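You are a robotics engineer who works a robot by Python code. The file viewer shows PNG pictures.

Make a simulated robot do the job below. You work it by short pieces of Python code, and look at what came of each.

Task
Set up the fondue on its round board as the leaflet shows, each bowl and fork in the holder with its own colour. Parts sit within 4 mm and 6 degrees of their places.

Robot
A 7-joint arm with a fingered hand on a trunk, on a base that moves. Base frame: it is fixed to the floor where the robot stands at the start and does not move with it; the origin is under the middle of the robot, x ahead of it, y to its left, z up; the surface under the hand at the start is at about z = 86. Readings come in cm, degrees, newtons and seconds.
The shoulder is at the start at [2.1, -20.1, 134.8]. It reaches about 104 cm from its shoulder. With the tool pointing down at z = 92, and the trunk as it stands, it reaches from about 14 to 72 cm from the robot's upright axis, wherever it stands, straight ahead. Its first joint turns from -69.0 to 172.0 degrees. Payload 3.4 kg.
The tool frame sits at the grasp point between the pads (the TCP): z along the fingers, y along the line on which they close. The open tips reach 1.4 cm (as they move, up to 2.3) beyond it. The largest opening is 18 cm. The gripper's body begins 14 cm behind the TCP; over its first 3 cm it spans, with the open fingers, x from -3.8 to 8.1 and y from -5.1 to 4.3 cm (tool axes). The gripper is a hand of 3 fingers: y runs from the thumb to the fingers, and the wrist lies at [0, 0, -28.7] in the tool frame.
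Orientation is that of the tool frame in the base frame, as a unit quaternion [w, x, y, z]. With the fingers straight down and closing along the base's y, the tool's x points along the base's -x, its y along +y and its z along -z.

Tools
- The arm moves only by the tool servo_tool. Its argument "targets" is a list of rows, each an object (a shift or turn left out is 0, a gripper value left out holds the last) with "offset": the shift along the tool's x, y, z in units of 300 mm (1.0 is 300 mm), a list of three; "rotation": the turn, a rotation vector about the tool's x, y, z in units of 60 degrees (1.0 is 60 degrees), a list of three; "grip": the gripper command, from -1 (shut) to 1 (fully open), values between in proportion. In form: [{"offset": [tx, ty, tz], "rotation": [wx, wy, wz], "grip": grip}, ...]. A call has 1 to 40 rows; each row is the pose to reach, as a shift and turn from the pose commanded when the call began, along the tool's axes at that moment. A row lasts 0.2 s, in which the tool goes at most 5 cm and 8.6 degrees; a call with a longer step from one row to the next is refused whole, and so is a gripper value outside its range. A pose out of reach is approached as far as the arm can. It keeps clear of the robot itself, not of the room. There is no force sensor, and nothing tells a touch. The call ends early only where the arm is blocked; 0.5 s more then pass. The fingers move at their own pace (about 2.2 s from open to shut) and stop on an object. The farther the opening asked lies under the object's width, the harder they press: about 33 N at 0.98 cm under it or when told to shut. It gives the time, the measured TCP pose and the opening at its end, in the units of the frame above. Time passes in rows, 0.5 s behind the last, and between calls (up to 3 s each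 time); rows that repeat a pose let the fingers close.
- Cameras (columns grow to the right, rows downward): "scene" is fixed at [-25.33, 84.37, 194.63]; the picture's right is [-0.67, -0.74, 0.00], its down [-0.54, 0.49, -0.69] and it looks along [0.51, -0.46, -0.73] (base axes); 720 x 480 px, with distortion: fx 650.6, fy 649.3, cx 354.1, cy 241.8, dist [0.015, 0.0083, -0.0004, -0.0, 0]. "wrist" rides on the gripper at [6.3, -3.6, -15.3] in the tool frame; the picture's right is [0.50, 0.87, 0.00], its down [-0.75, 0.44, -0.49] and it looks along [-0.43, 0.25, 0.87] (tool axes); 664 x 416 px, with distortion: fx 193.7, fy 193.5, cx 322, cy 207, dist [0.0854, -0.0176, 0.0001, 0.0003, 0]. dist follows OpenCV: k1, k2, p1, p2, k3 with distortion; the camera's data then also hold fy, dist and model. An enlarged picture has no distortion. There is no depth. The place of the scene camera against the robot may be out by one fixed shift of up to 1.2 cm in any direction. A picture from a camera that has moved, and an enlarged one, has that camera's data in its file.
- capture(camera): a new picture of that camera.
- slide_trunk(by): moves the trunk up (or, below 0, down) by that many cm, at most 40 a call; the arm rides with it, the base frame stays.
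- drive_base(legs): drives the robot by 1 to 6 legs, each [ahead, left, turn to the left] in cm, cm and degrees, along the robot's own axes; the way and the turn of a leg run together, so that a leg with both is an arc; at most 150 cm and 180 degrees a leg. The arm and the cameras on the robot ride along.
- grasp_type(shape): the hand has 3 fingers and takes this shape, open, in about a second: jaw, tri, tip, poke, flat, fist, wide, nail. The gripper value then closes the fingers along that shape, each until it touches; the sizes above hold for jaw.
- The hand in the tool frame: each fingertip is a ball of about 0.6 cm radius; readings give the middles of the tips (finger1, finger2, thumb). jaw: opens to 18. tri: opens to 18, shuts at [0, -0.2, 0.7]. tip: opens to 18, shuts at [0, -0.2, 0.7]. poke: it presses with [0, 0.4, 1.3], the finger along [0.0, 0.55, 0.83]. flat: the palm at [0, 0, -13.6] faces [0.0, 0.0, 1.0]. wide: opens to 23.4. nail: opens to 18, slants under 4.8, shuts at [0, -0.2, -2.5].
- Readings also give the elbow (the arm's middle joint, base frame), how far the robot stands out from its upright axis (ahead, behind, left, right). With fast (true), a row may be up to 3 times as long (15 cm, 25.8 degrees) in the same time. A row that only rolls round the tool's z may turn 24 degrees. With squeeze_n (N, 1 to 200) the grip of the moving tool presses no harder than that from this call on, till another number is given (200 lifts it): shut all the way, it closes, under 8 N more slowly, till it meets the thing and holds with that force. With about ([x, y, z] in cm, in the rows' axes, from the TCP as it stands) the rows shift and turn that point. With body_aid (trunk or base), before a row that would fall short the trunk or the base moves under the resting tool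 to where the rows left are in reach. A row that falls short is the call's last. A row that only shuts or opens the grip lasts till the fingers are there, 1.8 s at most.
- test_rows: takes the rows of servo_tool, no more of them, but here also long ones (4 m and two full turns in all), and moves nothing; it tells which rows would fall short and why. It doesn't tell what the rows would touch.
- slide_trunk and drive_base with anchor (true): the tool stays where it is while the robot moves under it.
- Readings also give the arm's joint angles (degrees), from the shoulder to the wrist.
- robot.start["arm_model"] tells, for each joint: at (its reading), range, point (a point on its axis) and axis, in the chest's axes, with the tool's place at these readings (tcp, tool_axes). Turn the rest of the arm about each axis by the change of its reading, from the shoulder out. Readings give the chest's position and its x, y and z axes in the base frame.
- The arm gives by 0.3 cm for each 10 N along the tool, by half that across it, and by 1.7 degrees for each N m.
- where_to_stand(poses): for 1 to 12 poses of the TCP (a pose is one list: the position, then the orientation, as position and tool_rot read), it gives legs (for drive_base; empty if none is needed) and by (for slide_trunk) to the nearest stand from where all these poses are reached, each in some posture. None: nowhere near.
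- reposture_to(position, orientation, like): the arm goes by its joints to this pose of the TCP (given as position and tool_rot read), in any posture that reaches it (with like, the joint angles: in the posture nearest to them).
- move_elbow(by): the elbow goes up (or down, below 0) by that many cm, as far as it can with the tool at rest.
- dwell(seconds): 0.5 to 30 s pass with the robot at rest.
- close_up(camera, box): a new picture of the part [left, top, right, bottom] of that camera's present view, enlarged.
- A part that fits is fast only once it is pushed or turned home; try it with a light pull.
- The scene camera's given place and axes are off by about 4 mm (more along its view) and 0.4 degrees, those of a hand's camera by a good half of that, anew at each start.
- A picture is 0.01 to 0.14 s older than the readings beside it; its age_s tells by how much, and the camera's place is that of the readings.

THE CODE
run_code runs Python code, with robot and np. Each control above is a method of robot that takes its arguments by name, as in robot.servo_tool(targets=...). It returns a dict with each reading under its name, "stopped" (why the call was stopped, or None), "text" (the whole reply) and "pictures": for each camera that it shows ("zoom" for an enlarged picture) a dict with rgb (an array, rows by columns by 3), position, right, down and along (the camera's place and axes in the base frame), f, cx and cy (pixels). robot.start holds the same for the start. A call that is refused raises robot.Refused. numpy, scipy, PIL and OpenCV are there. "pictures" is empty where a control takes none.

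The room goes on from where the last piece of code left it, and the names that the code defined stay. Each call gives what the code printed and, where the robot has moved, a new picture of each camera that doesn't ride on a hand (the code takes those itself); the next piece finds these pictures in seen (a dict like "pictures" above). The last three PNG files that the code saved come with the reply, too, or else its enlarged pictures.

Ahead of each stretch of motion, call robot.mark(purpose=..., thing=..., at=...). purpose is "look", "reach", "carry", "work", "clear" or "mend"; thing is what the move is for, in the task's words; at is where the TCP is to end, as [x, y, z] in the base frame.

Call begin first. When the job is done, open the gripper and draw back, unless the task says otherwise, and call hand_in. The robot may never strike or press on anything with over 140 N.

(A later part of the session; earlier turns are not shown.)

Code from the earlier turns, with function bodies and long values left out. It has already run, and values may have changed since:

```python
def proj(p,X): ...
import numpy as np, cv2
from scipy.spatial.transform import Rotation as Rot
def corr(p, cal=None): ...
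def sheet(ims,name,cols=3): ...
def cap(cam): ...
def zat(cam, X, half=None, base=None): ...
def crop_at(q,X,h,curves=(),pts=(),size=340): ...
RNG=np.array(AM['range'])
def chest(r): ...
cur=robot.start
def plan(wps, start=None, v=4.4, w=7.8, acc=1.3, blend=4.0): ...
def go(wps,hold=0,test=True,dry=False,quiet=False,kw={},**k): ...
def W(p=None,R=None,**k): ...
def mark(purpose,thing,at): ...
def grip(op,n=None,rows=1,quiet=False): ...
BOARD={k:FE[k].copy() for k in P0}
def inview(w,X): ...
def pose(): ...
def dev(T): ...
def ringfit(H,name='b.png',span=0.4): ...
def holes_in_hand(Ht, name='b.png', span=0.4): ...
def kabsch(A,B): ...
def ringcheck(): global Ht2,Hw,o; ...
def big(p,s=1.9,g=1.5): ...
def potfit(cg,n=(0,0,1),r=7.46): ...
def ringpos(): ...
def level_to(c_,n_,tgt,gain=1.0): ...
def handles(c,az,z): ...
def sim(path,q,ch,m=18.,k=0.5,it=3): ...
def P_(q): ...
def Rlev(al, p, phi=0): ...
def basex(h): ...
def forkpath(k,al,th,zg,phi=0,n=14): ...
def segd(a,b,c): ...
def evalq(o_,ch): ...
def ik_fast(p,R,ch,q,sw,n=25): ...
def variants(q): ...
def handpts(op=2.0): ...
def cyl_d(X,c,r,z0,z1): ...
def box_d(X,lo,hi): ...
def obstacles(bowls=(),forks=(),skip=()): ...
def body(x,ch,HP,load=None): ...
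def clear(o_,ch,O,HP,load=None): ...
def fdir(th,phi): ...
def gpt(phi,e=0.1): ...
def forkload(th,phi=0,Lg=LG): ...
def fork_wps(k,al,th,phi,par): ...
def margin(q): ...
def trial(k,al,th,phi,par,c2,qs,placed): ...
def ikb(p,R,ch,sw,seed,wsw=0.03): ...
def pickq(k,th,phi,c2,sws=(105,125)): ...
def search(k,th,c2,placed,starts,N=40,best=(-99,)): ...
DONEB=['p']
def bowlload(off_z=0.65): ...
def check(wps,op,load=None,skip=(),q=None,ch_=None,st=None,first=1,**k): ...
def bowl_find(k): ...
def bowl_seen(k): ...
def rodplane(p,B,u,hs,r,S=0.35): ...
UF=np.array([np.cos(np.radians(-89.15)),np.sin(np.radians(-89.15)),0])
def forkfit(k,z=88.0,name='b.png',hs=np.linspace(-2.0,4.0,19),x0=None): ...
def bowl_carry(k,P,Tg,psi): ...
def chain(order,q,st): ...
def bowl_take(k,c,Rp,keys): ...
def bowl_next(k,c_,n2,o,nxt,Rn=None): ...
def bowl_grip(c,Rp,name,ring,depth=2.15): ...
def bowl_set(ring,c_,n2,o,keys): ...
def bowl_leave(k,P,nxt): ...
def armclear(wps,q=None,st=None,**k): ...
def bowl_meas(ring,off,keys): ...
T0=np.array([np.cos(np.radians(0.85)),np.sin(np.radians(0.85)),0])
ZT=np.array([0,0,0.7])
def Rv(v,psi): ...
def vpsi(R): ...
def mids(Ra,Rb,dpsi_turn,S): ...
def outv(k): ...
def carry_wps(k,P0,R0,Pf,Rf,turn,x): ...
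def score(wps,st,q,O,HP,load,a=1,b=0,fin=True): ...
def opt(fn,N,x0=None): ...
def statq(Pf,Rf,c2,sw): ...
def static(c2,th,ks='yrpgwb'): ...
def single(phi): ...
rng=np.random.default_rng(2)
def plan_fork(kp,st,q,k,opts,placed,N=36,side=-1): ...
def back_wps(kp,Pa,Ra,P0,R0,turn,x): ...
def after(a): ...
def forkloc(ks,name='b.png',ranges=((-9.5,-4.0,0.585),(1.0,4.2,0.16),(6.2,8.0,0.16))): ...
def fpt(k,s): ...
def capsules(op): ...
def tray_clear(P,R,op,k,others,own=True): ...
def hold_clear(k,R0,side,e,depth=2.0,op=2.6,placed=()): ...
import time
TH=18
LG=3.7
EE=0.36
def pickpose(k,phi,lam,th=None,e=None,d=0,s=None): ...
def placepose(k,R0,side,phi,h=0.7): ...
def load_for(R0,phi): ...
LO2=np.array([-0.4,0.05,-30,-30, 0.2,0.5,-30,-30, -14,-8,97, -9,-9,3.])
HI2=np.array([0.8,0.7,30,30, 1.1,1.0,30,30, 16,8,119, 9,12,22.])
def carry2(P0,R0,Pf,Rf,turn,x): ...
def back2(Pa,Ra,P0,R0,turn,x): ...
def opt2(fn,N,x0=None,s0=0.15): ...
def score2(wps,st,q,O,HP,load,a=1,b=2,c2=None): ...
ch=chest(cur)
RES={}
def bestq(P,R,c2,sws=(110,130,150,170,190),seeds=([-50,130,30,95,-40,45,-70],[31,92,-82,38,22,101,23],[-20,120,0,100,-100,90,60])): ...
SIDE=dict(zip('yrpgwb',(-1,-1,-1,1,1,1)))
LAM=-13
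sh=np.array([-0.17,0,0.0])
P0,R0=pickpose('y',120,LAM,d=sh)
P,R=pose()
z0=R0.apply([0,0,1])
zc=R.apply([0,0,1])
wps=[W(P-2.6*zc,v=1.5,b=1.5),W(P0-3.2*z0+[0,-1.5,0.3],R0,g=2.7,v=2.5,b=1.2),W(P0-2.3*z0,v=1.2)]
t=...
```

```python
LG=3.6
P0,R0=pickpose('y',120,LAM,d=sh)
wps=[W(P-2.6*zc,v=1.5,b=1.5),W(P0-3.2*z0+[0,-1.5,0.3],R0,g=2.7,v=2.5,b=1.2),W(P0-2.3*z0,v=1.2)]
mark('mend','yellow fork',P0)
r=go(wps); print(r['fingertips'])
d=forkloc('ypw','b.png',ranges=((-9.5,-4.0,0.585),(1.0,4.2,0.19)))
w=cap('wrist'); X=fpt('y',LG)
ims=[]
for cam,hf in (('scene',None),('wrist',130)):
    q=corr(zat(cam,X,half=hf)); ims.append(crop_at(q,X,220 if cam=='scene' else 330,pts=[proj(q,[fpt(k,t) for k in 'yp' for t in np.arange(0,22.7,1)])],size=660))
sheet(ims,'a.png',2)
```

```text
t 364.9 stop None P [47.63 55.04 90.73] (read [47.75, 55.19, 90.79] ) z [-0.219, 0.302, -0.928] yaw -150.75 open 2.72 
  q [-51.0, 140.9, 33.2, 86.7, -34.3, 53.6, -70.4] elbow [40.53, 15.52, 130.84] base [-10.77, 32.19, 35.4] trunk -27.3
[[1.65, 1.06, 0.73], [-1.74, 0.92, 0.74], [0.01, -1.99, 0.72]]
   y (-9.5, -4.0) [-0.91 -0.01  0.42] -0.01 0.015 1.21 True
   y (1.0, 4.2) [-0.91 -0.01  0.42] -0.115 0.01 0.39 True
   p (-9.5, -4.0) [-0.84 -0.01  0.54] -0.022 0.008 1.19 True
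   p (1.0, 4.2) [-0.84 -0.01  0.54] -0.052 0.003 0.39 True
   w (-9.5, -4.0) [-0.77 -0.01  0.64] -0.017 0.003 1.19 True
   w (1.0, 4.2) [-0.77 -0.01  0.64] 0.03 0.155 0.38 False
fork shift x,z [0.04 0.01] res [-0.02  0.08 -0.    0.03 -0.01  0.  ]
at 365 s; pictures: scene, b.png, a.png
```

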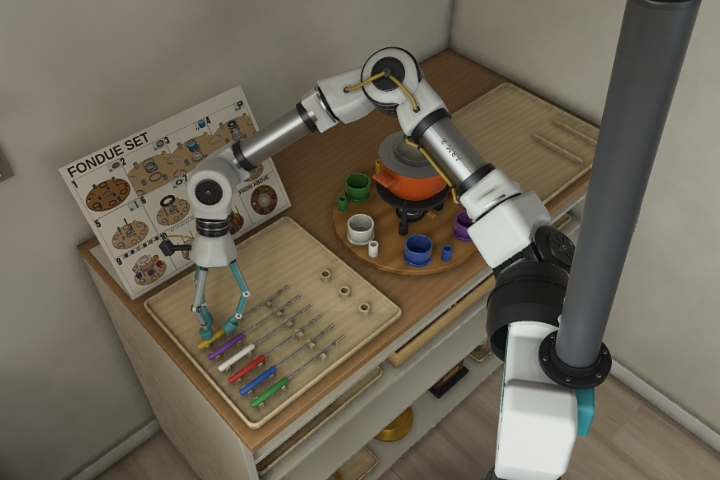

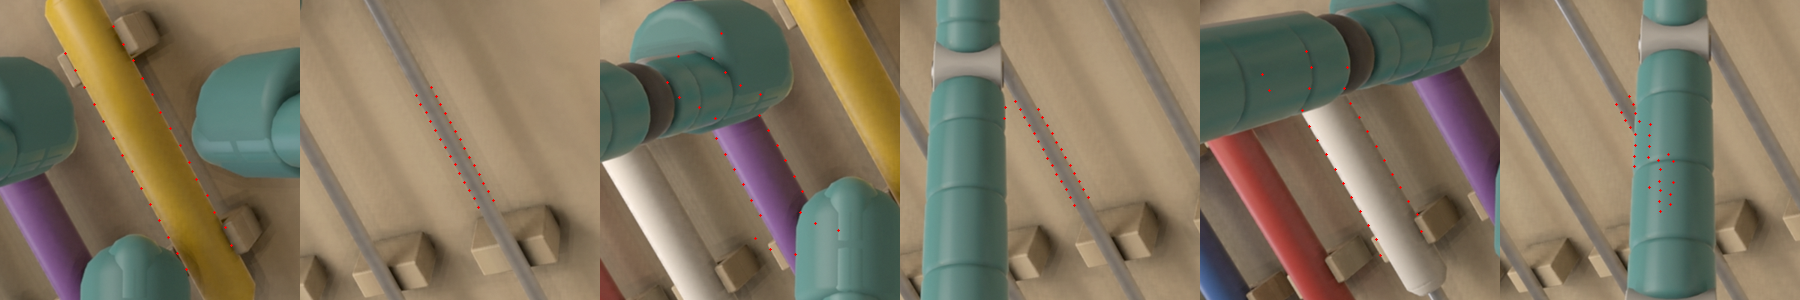

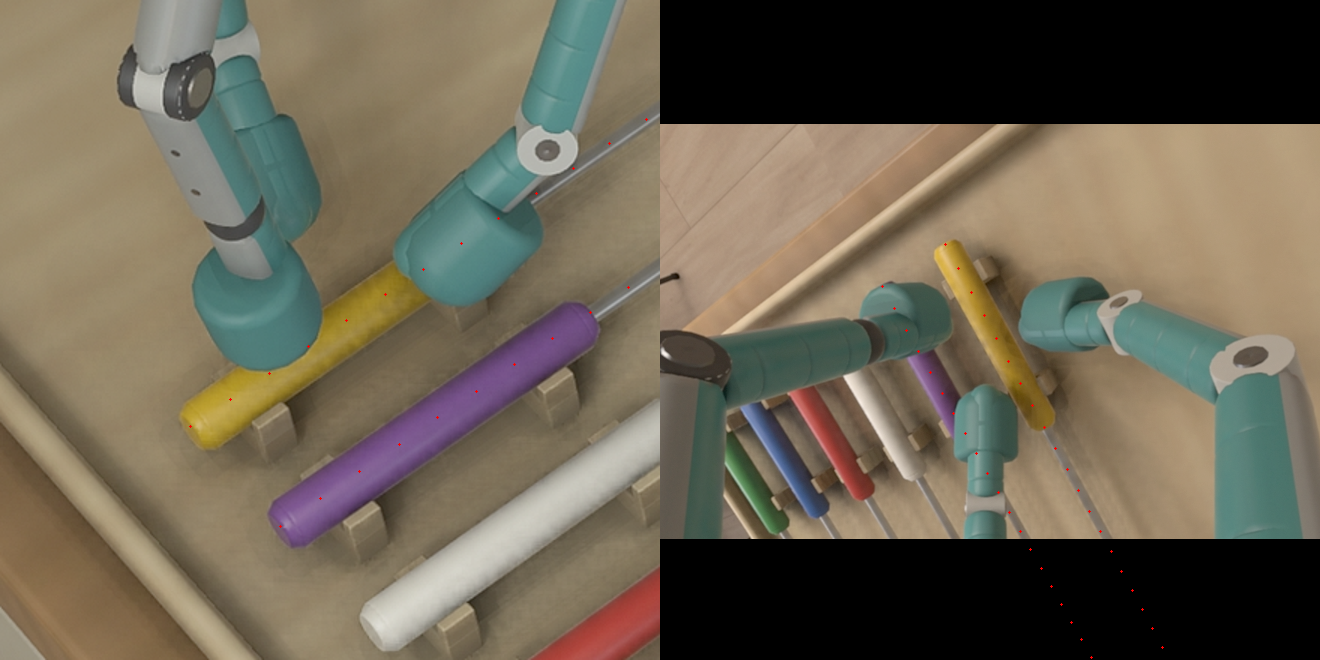

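```python
sh=np.array([0.02,0,0.0]); P0,R0=pickpose('y',120,LAM,d=sh)
mark('reach','yellow fork',P0)
r=go([W(P0-1.3*z0,R0,v=1.2,b=0.6),W(P0,R0,v=0.8)]); print(P0,r['fingertips'])
def pickview(k,name='a.png'):
    X=fpt(k,LG); ims=[]
    for cam,hf in (('scene',None),('wrist',70)):
        q=corr(zat(cam,X,half=hf)); ims.append(crop_at(q,X,180 if cam=='scene' else 260,pts=[proj(q,[fpt(j,t) for j in k for t in np.arange(0,22.7,1)])],size=660))
    sheet(ims,name,2)
d=forkloc('yw',None,ranges=((-9.5,-4.0,0.585),)); pickview('y')
```

```text
t 365.8 stop None P [46.75 55.45 88.69] (read [46.99, 55.74, 88.72] ) z [-0.222, 0.303, -0.927] yaw -150.78 open 2.72 
  q [-52.9, 141.6, 33.2, 87.3, -34.6, 51.0, -70.1] elbow [40.65, 16.21, 130.45] base [-10.77, 32.19, 35.4] trunk -27.3
[47.   55.64 88.67] [[1.65, 1.06, 0.73], [-1.74, 0.92, 0.74], [0.01, -1.99, 0.72]]
   y (-9.5, -4.0) [-0.91 -0.01  0.42] 0.163 0.013 1.21 True
   w (-9.5, -4.0) [-0.74 -0.01  0.67] 0.145 0.0 1.18 True
fork shift x,z [-0.16  0.04] res [ 0. -0.  0.]
at 366 s; pictures: scene, a.png
```

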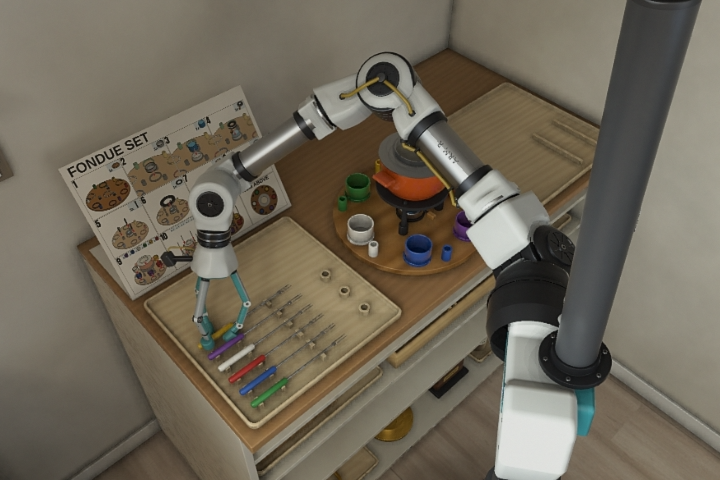

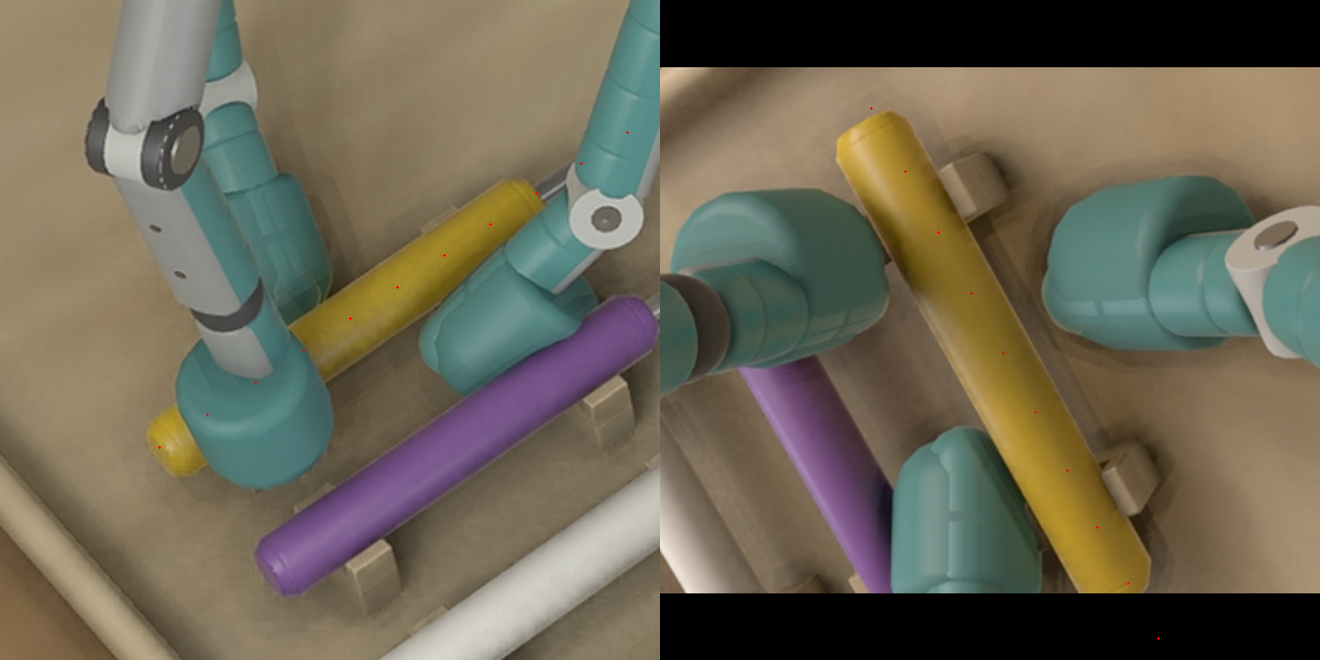

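```python
r=grip(0.9,12,rows=1); pickview('y')
```

```text
t 367.2 stop None P [46.85 55.67 88.77] (read [46.87, 55.79, 88.76] ) z [-0.22, 0.305, -0.927] yaw -150.63 open 1.53 
  q [-52.9, 141.5, 33.2, 87.4, -34.6, 51.0, -70.2] elbow [40.64, 16.27, 130.11] base [-10.77, 32.19, 35.4] trunk -27.3
  tips [[1.18, 0.83, 0.74], [-0.64, -0.07, 0.48], [-0.03, -0.87, 0.48]]
at 367 s; pictures: scene, a.png
```

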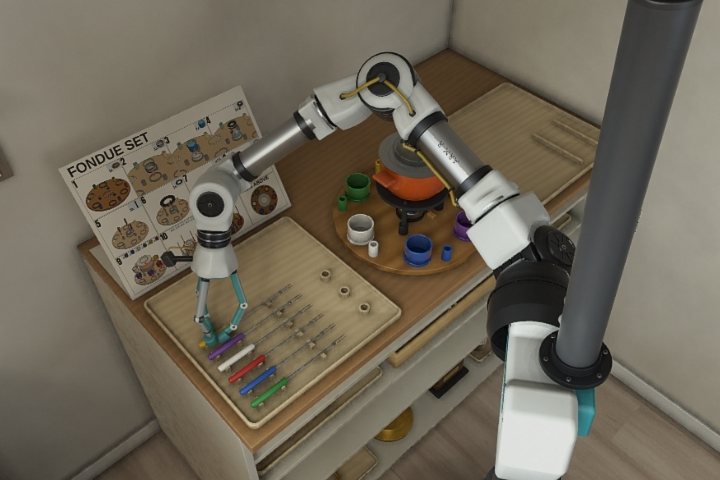

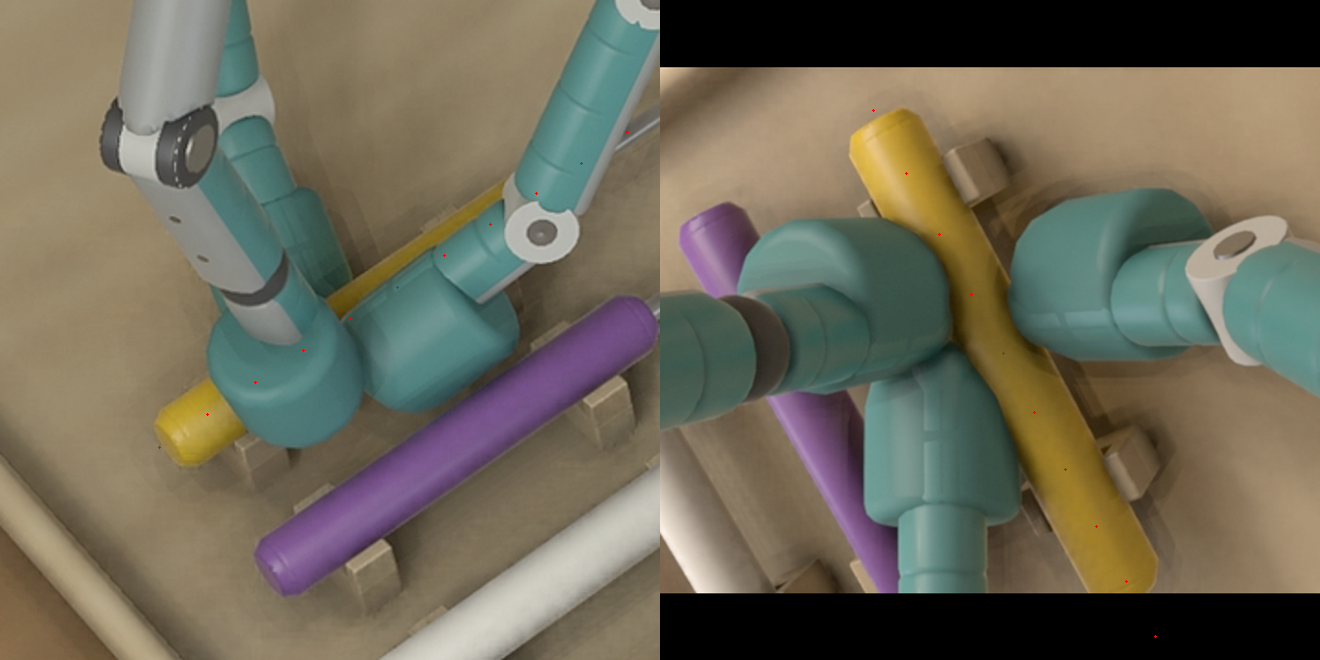

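```python
P,R=pose(); Pg,Rg=P,R
mark('carry','yellow fork',np.r_[BOARD['hy'][:2],93])
r=go([W(P+[0,-0.15,2.5],v=1.0)]); print(r['fingertips'])
P,R=pose(); dP=P-Pg
ims=[]
for cam,hf in (('scene',75),('wrist',200)):
    X=fpt('y',10)+dP; q=corr(zat(cam,X,half=hf)); ims.append(crop_at(q,X,330,pts=[proj(q,[fpt('y',t)+dP for t in np.arange(0,22.7,1)])],size=760))
sheet(ims,'a.png',2)
```

```text
t 368.5 stop None P [46.88 55.56 91.14] (read [47.05, 55.51, 91.09] ) z [-0.22, 0.305, -0.926] yaw -150.85 open 1.47 
  q [-50.3, 141.3, 33.2, 87.7, -34.3, 53.1, -69.5] elbow [40.48, 16.01, 131.78] base [-10.77, 32.19, 35.4] trunk -27.3
[[1.1, 0.9, 0.62], [-0.54, 0.02, 0.4], [0.0, -0.7, 0.46]]
at 368 s; pictures: scene, a.png
```

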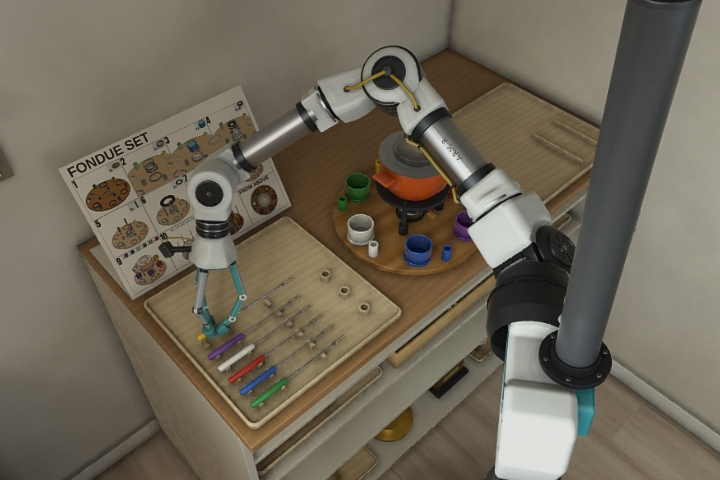

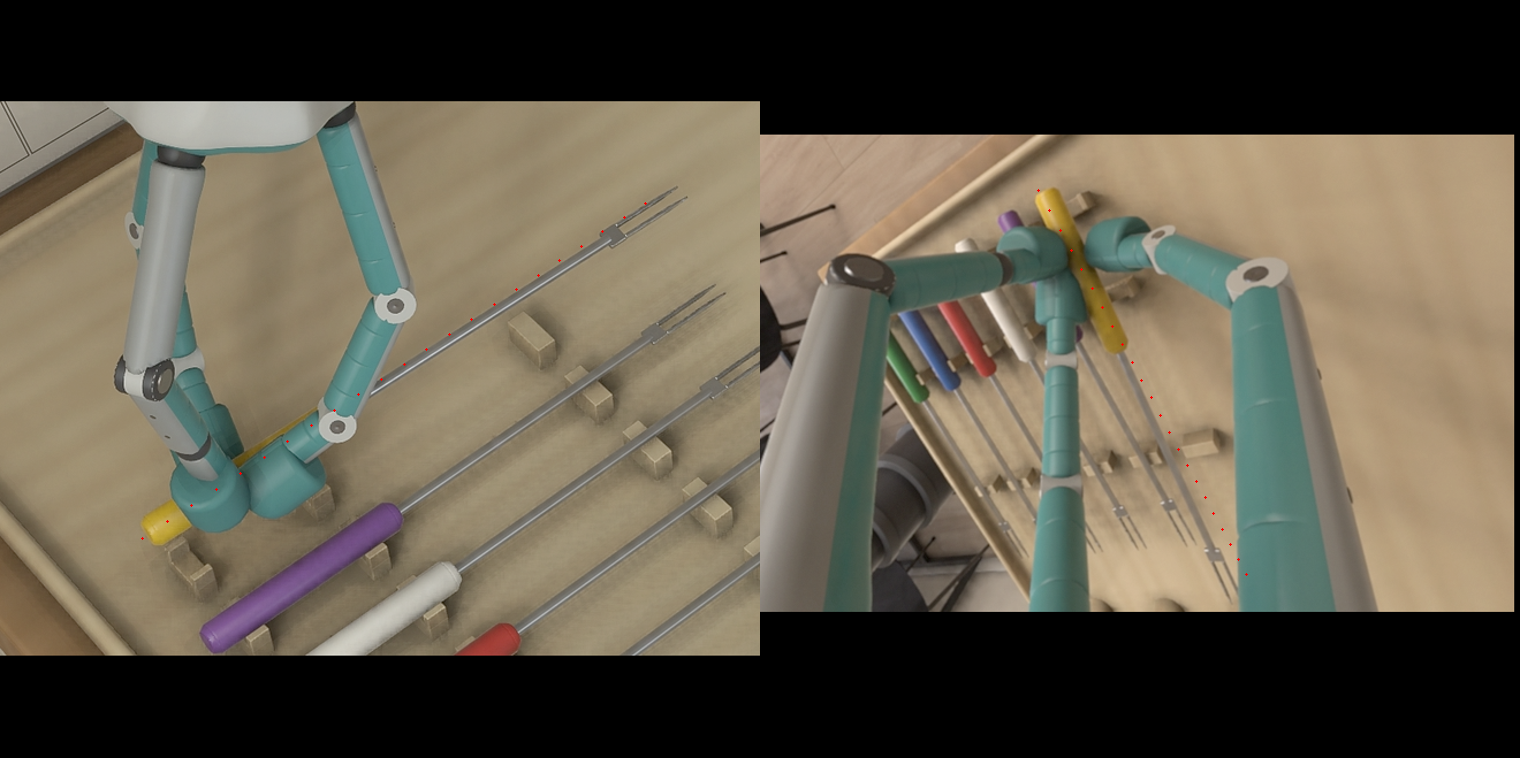

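```python
w=cap('wrist'); s_=cap('scene'); ims=[]; PIC={}
B0=fpt('y',0)+dP+[0.2,-0.2,0]; u0=Rot.from_euler('z',-3.5,degrees=True).apply(UF)
for cam,b in (('wrist',w),('scene',s_)):
    for s in (1,8,20.5):
        X=B0+u0*s; q=corr(zat(cam,X,base=b)); PIC[cam,s]=q; ims.append(crop_at(q,X,200 if cam=='wrist' else 110,size=500))
sheet(ims,'a.png',3)
```

```text
at 368 s; pictures: a.png
```

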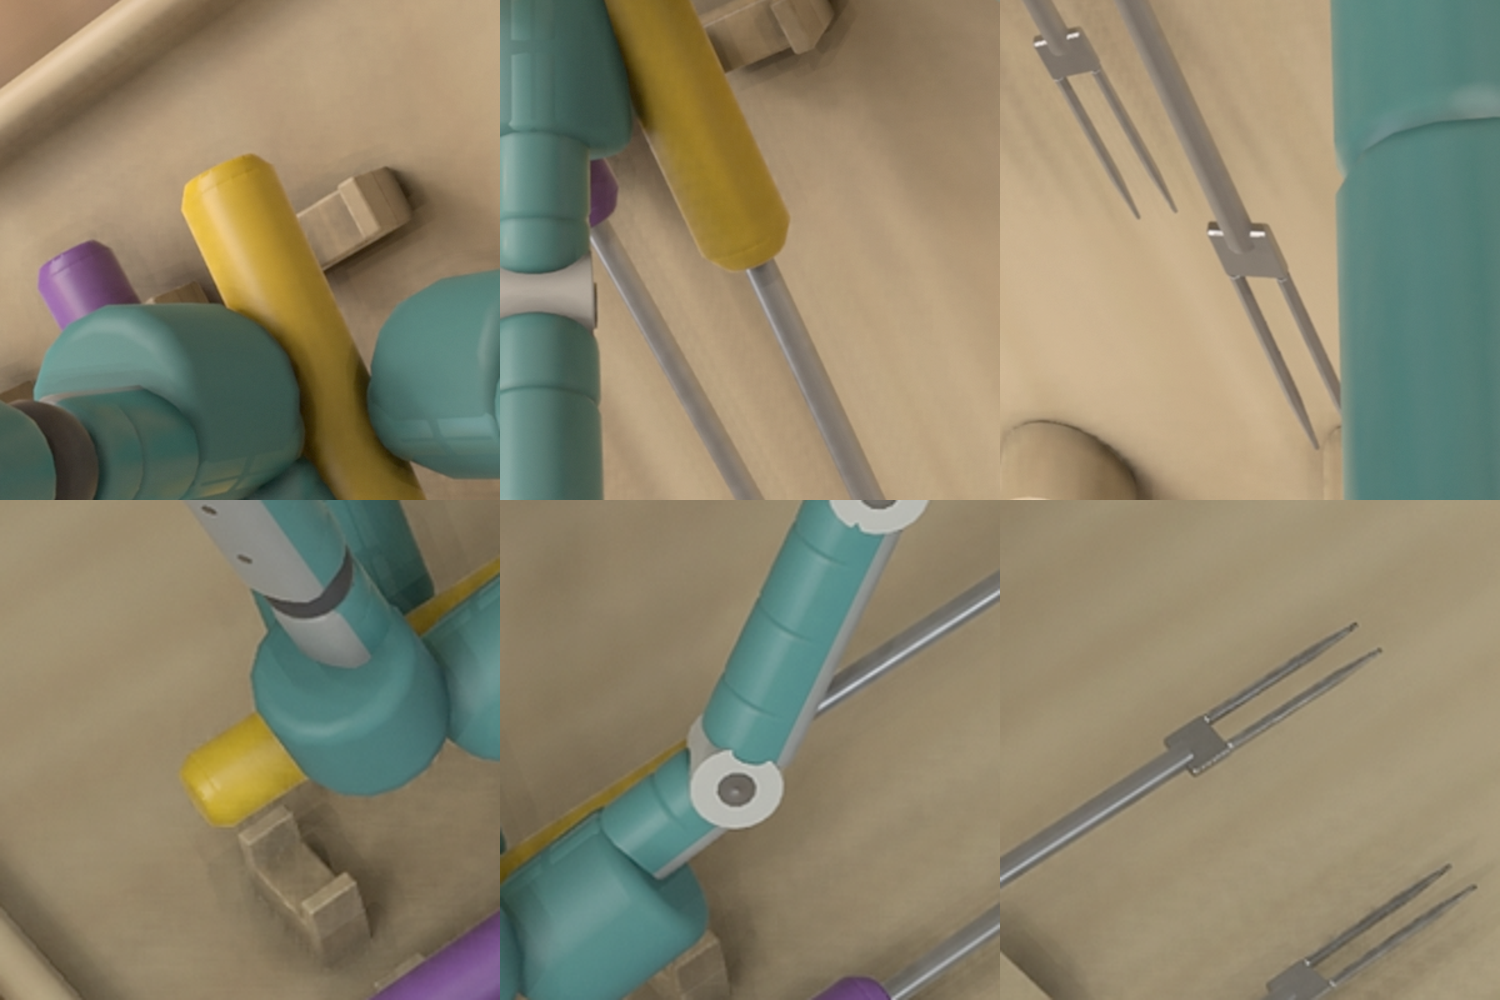

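```python
def flat(q,B,u,t,s0,s1,hw,res=0.005):
    ss=np.arange(s0,s1,res); tt=np.arange(-hw,hw,res); X=B+ss[None,:,None]*u+tt[:,None,None]*t; uv=proj(q,X.reshape(-1,3)).reshape(len(tt),len(ss),2).astype(np.float32)
    im=cv2.remap(q['rgb'],uv[...,0],uv[...,1],cv2.INTER_CUBIC); im=np.clip(im*1.4,0,255).astype(np.uint8)
    for s in np.arange(np.ceil(s0*2)/2,s1,0.5):
        i=int(round((s-s0)/res)); im[:12,i]=(255,0,0); cv2.putText(im,str(s),(i+2,24),0,0.45,(255,0,0),1)
    for a in np.arange(-0.8,0.81,0.2):
        j=int(round((a+hw)/res))
        if 0<=j<len(tt): im[j,:12]=(255,0,0)
    return im
from PIL import Image
rows=[]
for cam,b in (('wrist',w),('scene',s_)):
    for k in 'pw':
        q=corr(zat(cam,fpt(k,20.5),base=b)); rows.append(flat(q,fpt(k,0),UF,T0,17.5,23.5,0.9))
Image.fromarray(np.vstack(rows)).save('a.png')
rows=[]
for k in 'wr':
    q=corr(zat('scene',fpt(k,4),base=s_)); lat=np.cross(fpt(k,4)-q['position'],UF); lat/=np.linalg.norm(lat); rows.append(flat(q,fpt(k,0),UF,lat,-0.6,9,0.9,res=0.006))
Image.fromarray(np.vstack(rows)).save('b.png')
```

```text
at 368 s; pictures: a.png, b.png
```

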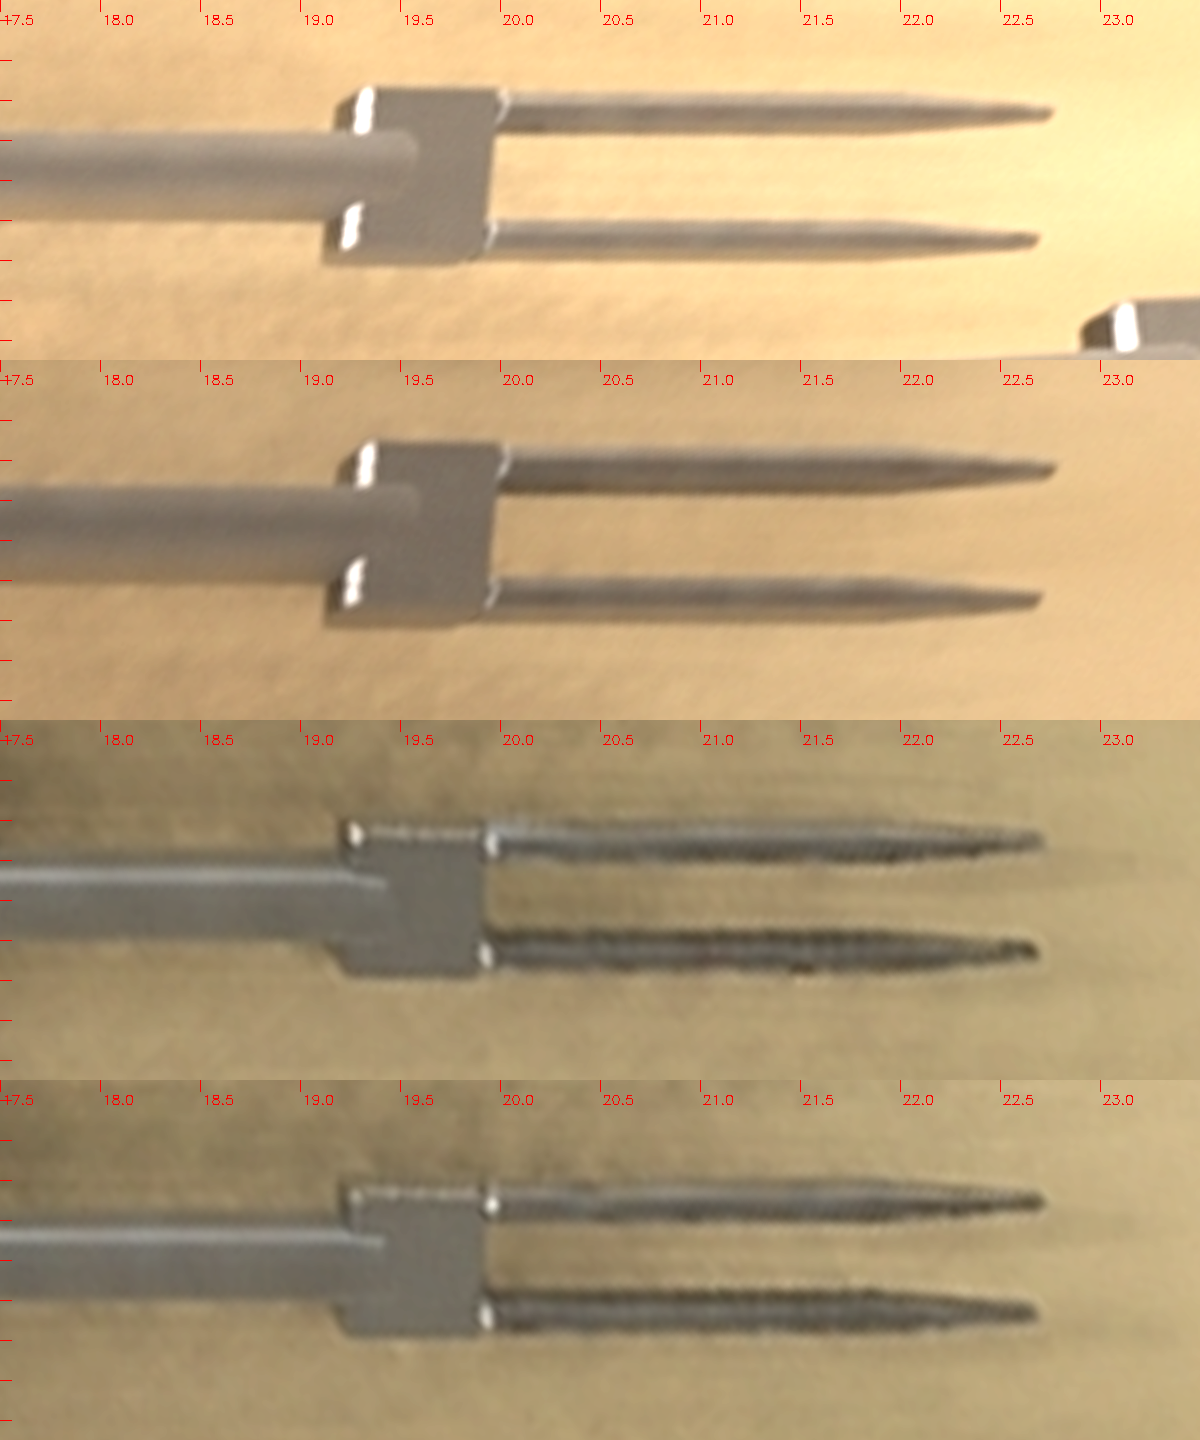

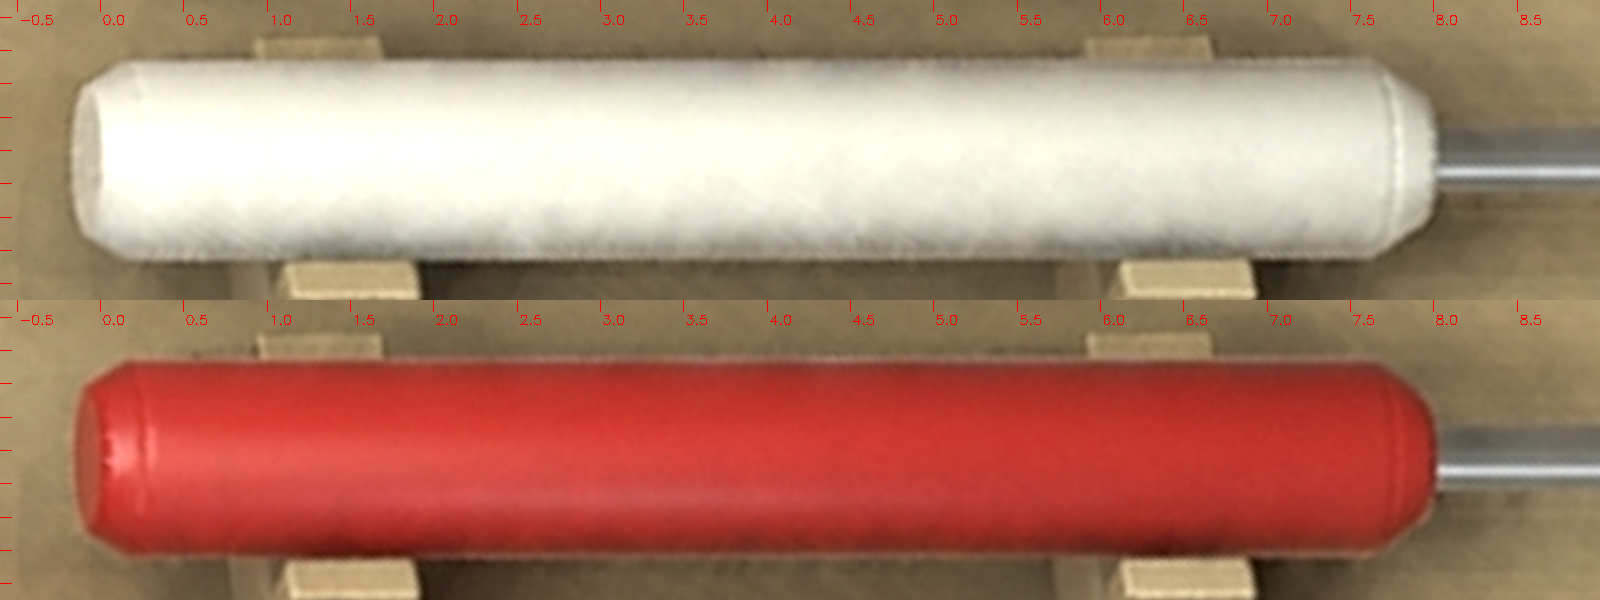

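```python
from scipy.ndimage import gaussian_filter, map_coordinates
from scipy.optimize import least_squares
unit=lambda a:np.array(a,float)/np.linalg.norm(a)
def grads(q,sig=1.2):
    im=np.log(q['rgb'].astype(np.float32)+12); return [np.stack([gaussian_filter(im[:,:,c],sig,order=o) for c in range(3)],2).astype(np.float32) for o in ((0,1),(1,0))]
def escore(G_,uv,n):
    sh_=uv.shape[:-1]; U=uv.reshape(-1,2); g=[np.stack([map_coordinates(a[:,:,c],[U[:,1],U[:,0]],order=1) for c in range(3)],1) for a in G_]
    N=np.broadcast_to(n,uv.shape).reshape(-1,2); return np.sqrt(np.linalg.norm(g[0]*N[:,:1]+g[1]*N[:,1:],axis=1)).reshape(sh_)
def teal(q,uv):
    im=q['rgb'].astype(float); H,W_=im.shape[:2]; i=np.clip(uv[:,1].round().astype(int),0,H-1); j=np.clip(uv[:,0].round().astype(int),0,W_-1); c=im[i,j]
    return ((c[:,1]>1.15*c[:,0])&(c[:,2]>0.82*c[:,1])&(c[:,2]<1.15*c[:,1]))|(uv[:,0]<3)|(uv[:,1]<3)|(uv[:,0]>W_-4)|(uv[:,1]>H-4)
def sil_end(q,B,u,top):
    a=np.linspace(0,2*np.pi,72,endpoint=False); e1=unit(np.cross(u,B-q['position'])); e2=np.cross(u,e1); ring=np.outer(np.cos(a),e1)+np.outer(np.sin(a),e2)
    pr=((8.0,0.40),(7.75,0.59),(7.0,0.59)) if top else ((0,0.42),(0.25,0.59),(1.0,0.59))
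    X=np.vstack([B+s*u+r*ring for s,r in pr]); uv=proj(q,X); hull=cv2.convexHull(uv.astype(np.float32),returnPoints=False)[:,0]
    c=proj(q,[B+pr[2][0]*u,B+pr[0][0]*u]); ax=unit(c[1]-c[0]); Xs=[];Ns=[]
    for i,j in zip(hull,np.roll(hull,-1)):
        d=uv[j]-uv[i]; L=np.linalg.norm(d); n=np.array([d[1],-d[0]])/max(L,1e-9); n*=np.sign(n@(uv[i]-uv.mean(0)))
        if n@ax>-0.1:
            for t in (np.arange(int(np.ceil(L/3)))+0.5)/np.ceil(L/3): Xs.append(X[i]+(X[j]-X[i])*t); Ns.append(n)
    return np.array(Xs),np.array(Ns)
def sil_head(q,B,u,t):
    n3=np.cross(u,t); d=unit(B+21*u-q['position']); lat=unit(np.cross(d,u)); c=proj(q,[B+20*u,B+21*u]); ax=unit(c[1]-c[0]); nl=np.array([-ax[1],ax[0]])
    ct=proj(q,[B+20*u,B+20*u+0.3*t]); tt=unit(ct[1]-ct[0]); nt=np.array([-tt[1],tt[0]]); X=[];N=[]; sg=np.sign(-d@n3)*np.sign(d@u)
    for a in (-1,1):
        for s in np.linspace(20.25,22.65,13):
            r=0.085 if s<22 else 0.085-0.075*(s-22)
            for b in (-1,1): X.append(B+s*u+a*0.29*t+b*r*lat); N.append(nl)
        for rep in range(4): X.append(B+22.79*u+a*0.29*t); N.append(ax)
        for s in np.linspace(19.4,19.9,4): X.append(B+s*u+a*0.38*t+0.07*n3*np.sign(a*(t@lat)*(n3@lat))); N.append(nl)
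        for b in (0.27,0.3,0.33): X.append(B+19.3*u+a*b*t-0.07*sg*n3); N.append(nt)
    for b in np.linspace(-0.15,0.15,10): X.append(B+20*u+b*t+0.07*sg*n3); N.append(nt)
    return np.array(X),np.array(N)
def gridfit(q,G_,X,N,u,lat,Ss,Sl,st=0.03):
    ok=~teal(q,proj(q,X)); X=X[ok]; N=N[ok]
    if len(X)<12: return None
    c=np.zeros(2)
    for a,b,st_ in ((Ss,Sl,st),(st*1.5,st*1.5,st/4)):
        D=np.array([(i,j) for i in np.arange(-a,a+1e-6,st_) for j in np.arange(-b,b+1e-6,st_)])+c
        uv=proj(q,(X[None]+D[:,:1,None]*u+D[:,1:,None]*lat).reshape(-1,3)).reshape(len(D),len(X),2); sc=escore(G_,uv,N).mean(1); i=int(np.argmax(sc)); c=D[i]
    return c,sc[i],uv[i],ok.mean()
def fork_obs(cam,B,u,t,parts,S=0.6,base=None,pics=None):
    base=base or cap(cam); obs=[]; ims=[]
    for p_ in parts:
        s={'end':0.5,'top':8.0,'head':21.0}.get(p_,p_); X0=B+u*s
        if cam=='wrist' and not inview(base,X0): continue
        if pics is not None and (cam,p_) in pics: q=pics[cam,p_]
        else:
            q=corr(zat(cam,X0,base=base)); q['G']=grads(q)
            if pics is not None: pics[cam,p_]=q
        C=q['position']; lat=unit(np.cross(X0-C,u)); E=[]
        if p_ in ('end','top'):
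            X,N=sil_end(q,B,u,p_=='top'); g=gridfit(q,q['G'],X,N,u,lat,S,S)
            if g: s0=0 if p_=='end' else 8; obs.append(('pt',cam,C,unit(B+u*(s0+g[0][0])+lat*g[0][1]-C),s0,g[1],p_)); E=[g[2]]
        elif p_=='head':
            best=None
            for ro in (0,-20,20):
                t2=Rot.from_rotvec(np.radians(ro)*u).apply(t); X,N=sil_head(q,B,u,t2); g=gridfit(q,q['G'],X,N,u,lat,2*S,S,0.04)
                if g and (best is None or g[1]>best[0][1]): best=(g,ro)
            if best:
                B2=B+u*best[0][0][0]+lat*best[0][0][1]; b2=None
                for ro in best[1]+np.arange(-18,19,3):
                    t2=Rot.from_rotvec(np.radians(ro)*u).apply(t); X,N=sil_head(q,B2,u,t2); g=gridfit(q,q['G'],X,N,u,lat,0.09,0.06)
                    if g and (b2 is None or g[1]>b2[0][1]): b2=(g,ro,t2)
                g=b2[0]; obs.append(('pt',cam,C,unit(B2+u*(21+g[0][0])+lat*g[0][1]-C),21,g[1],p_,b2[2])); E=[g[2]]
        else:
            r_=0.59 if s<8 else 0.2; hs=s+np.linspace(-1.5,1.5,13); c=proj(q,[X0,X0+lat]); c2=proj(q,[X0,X0+u]); ax=unit(c2[1]-c2[0]); nl=np.array([-ax[1],ax[0]])
            X=np.array([B+h*u+a*r_*lat for h in hs for a in (-1,1)]); g=gridfit(q,q['G'],X,np.tile(nl,(len(X),1)),u,lat,0,S,0.02)
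            if g: obs.append(('ln',cam,C,unit(X0+lat*g[0][1]-C),s,g[1],p_)); E=[g[2]]
        ims.append(crop_at(q,X0,190 if cam=='wrist' else 100,pts=E,size=330))
    return obs,ims
def fork_res(x,B,u,obs):
    e1=unit(np.cross(u,[0.3,0.2,0.9]) if abs(u[2])<0.8 else np.cross(u,[1,0,0])); e2=np.cross(u,e1); B2=B+x[:3]; u2=unit(u+x[3]*e1+x[4]*e2); r=[]
    for o in obs:
        X=B2+o[4]*u2-o[2]; d=o[3]; lat=unit(np.cross(d,u2)); sg=(0.012 if o[1]=='wrist' else 0.06)*(1+o[4]/15); r.append(X@lat/sg)
        if o[0]=='pt': r.append(X@np.cross(lat,d)/sg/1.5)
    return np.array(r),B2,u2
def fork_solve(B,u,obs,quiet=False):
    f=lambda x:np.r_[fork_res(x,B,u,obs)[0],x[:3]/1.5,x[3:]/0.2]
    x=least_squares(f,np.zeros(5)).x; x=least_squares(f,x,loss='cauchy',f_scale=1.5).x; r,B2,u2=fork_res(x,B,u,obs)
    if not quiet: print('  res',r.round(1),[(o[1][0],o[6],round(o[5],2)) for o in obs])
    return B2,u2
# test on lying white fork
Bw=fpt('w',-0.08); pics={}
ow,iw=fork_obs('wrist',Bw,UF,T0,['top',12,17.5,'head'],0.3,w); os_,is_=fork_obs('scene',Bw,UF,T0,['end','top',12,17.5,'head'],0.3,s_)
for o in ow+os_:
    X=Bw+o[4]*UF-o[2]; lat=unit(np.cross(o[3],UF)); print(o[1],o[6],round(-X@lat,3),round(-X@np.cross(lat,o[3]),3),o[7] if len(o)>7 else '')
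sheet(iw+is_,'a.png',5)
B0=fpt('y',0)+dP+[0.2,-0.2,0]
for it,S in enumerate((0.6,0.2)):
    ow,iw=fork_obs('wrist',B0,u0,T0,['end','top',12,17.5,'head'],S,w); os_,is_=fork_obs('scene',B0,u0,T0,['end',13,17.5,'head'],S,s_)
    B0,u0=fork_solve(B0,u0,ow+os_); print(B0,u0.round(3).tolist(),[o[7] for o in ow+os_ if len(o)>7])
Bq,uq=fork_solve(B0,u0,ow); print('wrist only',Bq,uq.round(3).tolist())
sheet(iw+is_,'b.png',5)
```

```text
wrist top 0.052 -0.051 
wrist 17.5 0.015 -0.0 
wrist head 0.01 -0.012 [ 0.99  0.01 -0.16]
scene end 0.052 -0.007 
scene top 0.045 -0.036 
scene 12 0.04 -0.0 
scene 17.5 0.03 -0.0 
scene head 0.02 -0.026 [ 0.99  0.01 -0.1 ]
  res [-0.3  0.1  1.   0.3 -0.  -0.2 -0.1 -0.5  0.1 -1.  -0.2 -0.5 -0.5 -0.2] [('w', 'end', np.float64(0.45)), ('w', 'top', np.float64(0.42)), ('w', 12, np.float64(0.32)), ('w', 17.5, np.float64(0.29)), ('w', 'head', np.float64(0.43)), ('s', 'end', np.float64(0.43)), ('s', 13, np.float64(0.32)), ('s', 17.5, np.float64(0.35)), ('s', 'head', np.float64(0.34))]
[47.32 59.15 90.11] [-0.031, -0.999, 0.041] [array([ 0.99,  0.02, -0.1 ]), array([ 1.  ,  0.01, -0.05])]
  res [ 0.1  0.2 -0.2  0.2  0.1  0.2  0.  -0.9  0.1 -0.9 -0.7 -0.8 -0.9 -0.2] [('w', 'end', np.float64(0.46)), ('w', 'top', np.float64(0.41)), ('w', 12, np.float64(0.33)), ('w', 17.5, np.float64(0.3)), ('w', 'head', np.float64(0.43)), ('s', 'end', np.float64(0.43)), ('s', 13, np.float64(0.35)), ('s', 17.5, np.float64(0.38)), ('s', 'head', np.float64(0.39))]
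[47.3  59.14 90.09] [-0.03, -0.999, 0.044] [array([1.  , 0.02, 0.05]), array([0.99, 0.02, 0.16])]
  res [ 0.1 -0.  -0.2  0.   0.1  0.1 -0.  -0. ] [('w', 'end', np.float64(0.46)), ('w', 'top', np.float64(0.41)), ('w', 12, np.float64(0.33)), ('w', 17.5, np.float64(0.3)), ('w', 'head', np.float64(0.43))]
wrist only [47.29 59.14 90.06] [-0.028, -0.998, 0.048]
at 368 s; pictures: a.png, b.png
```

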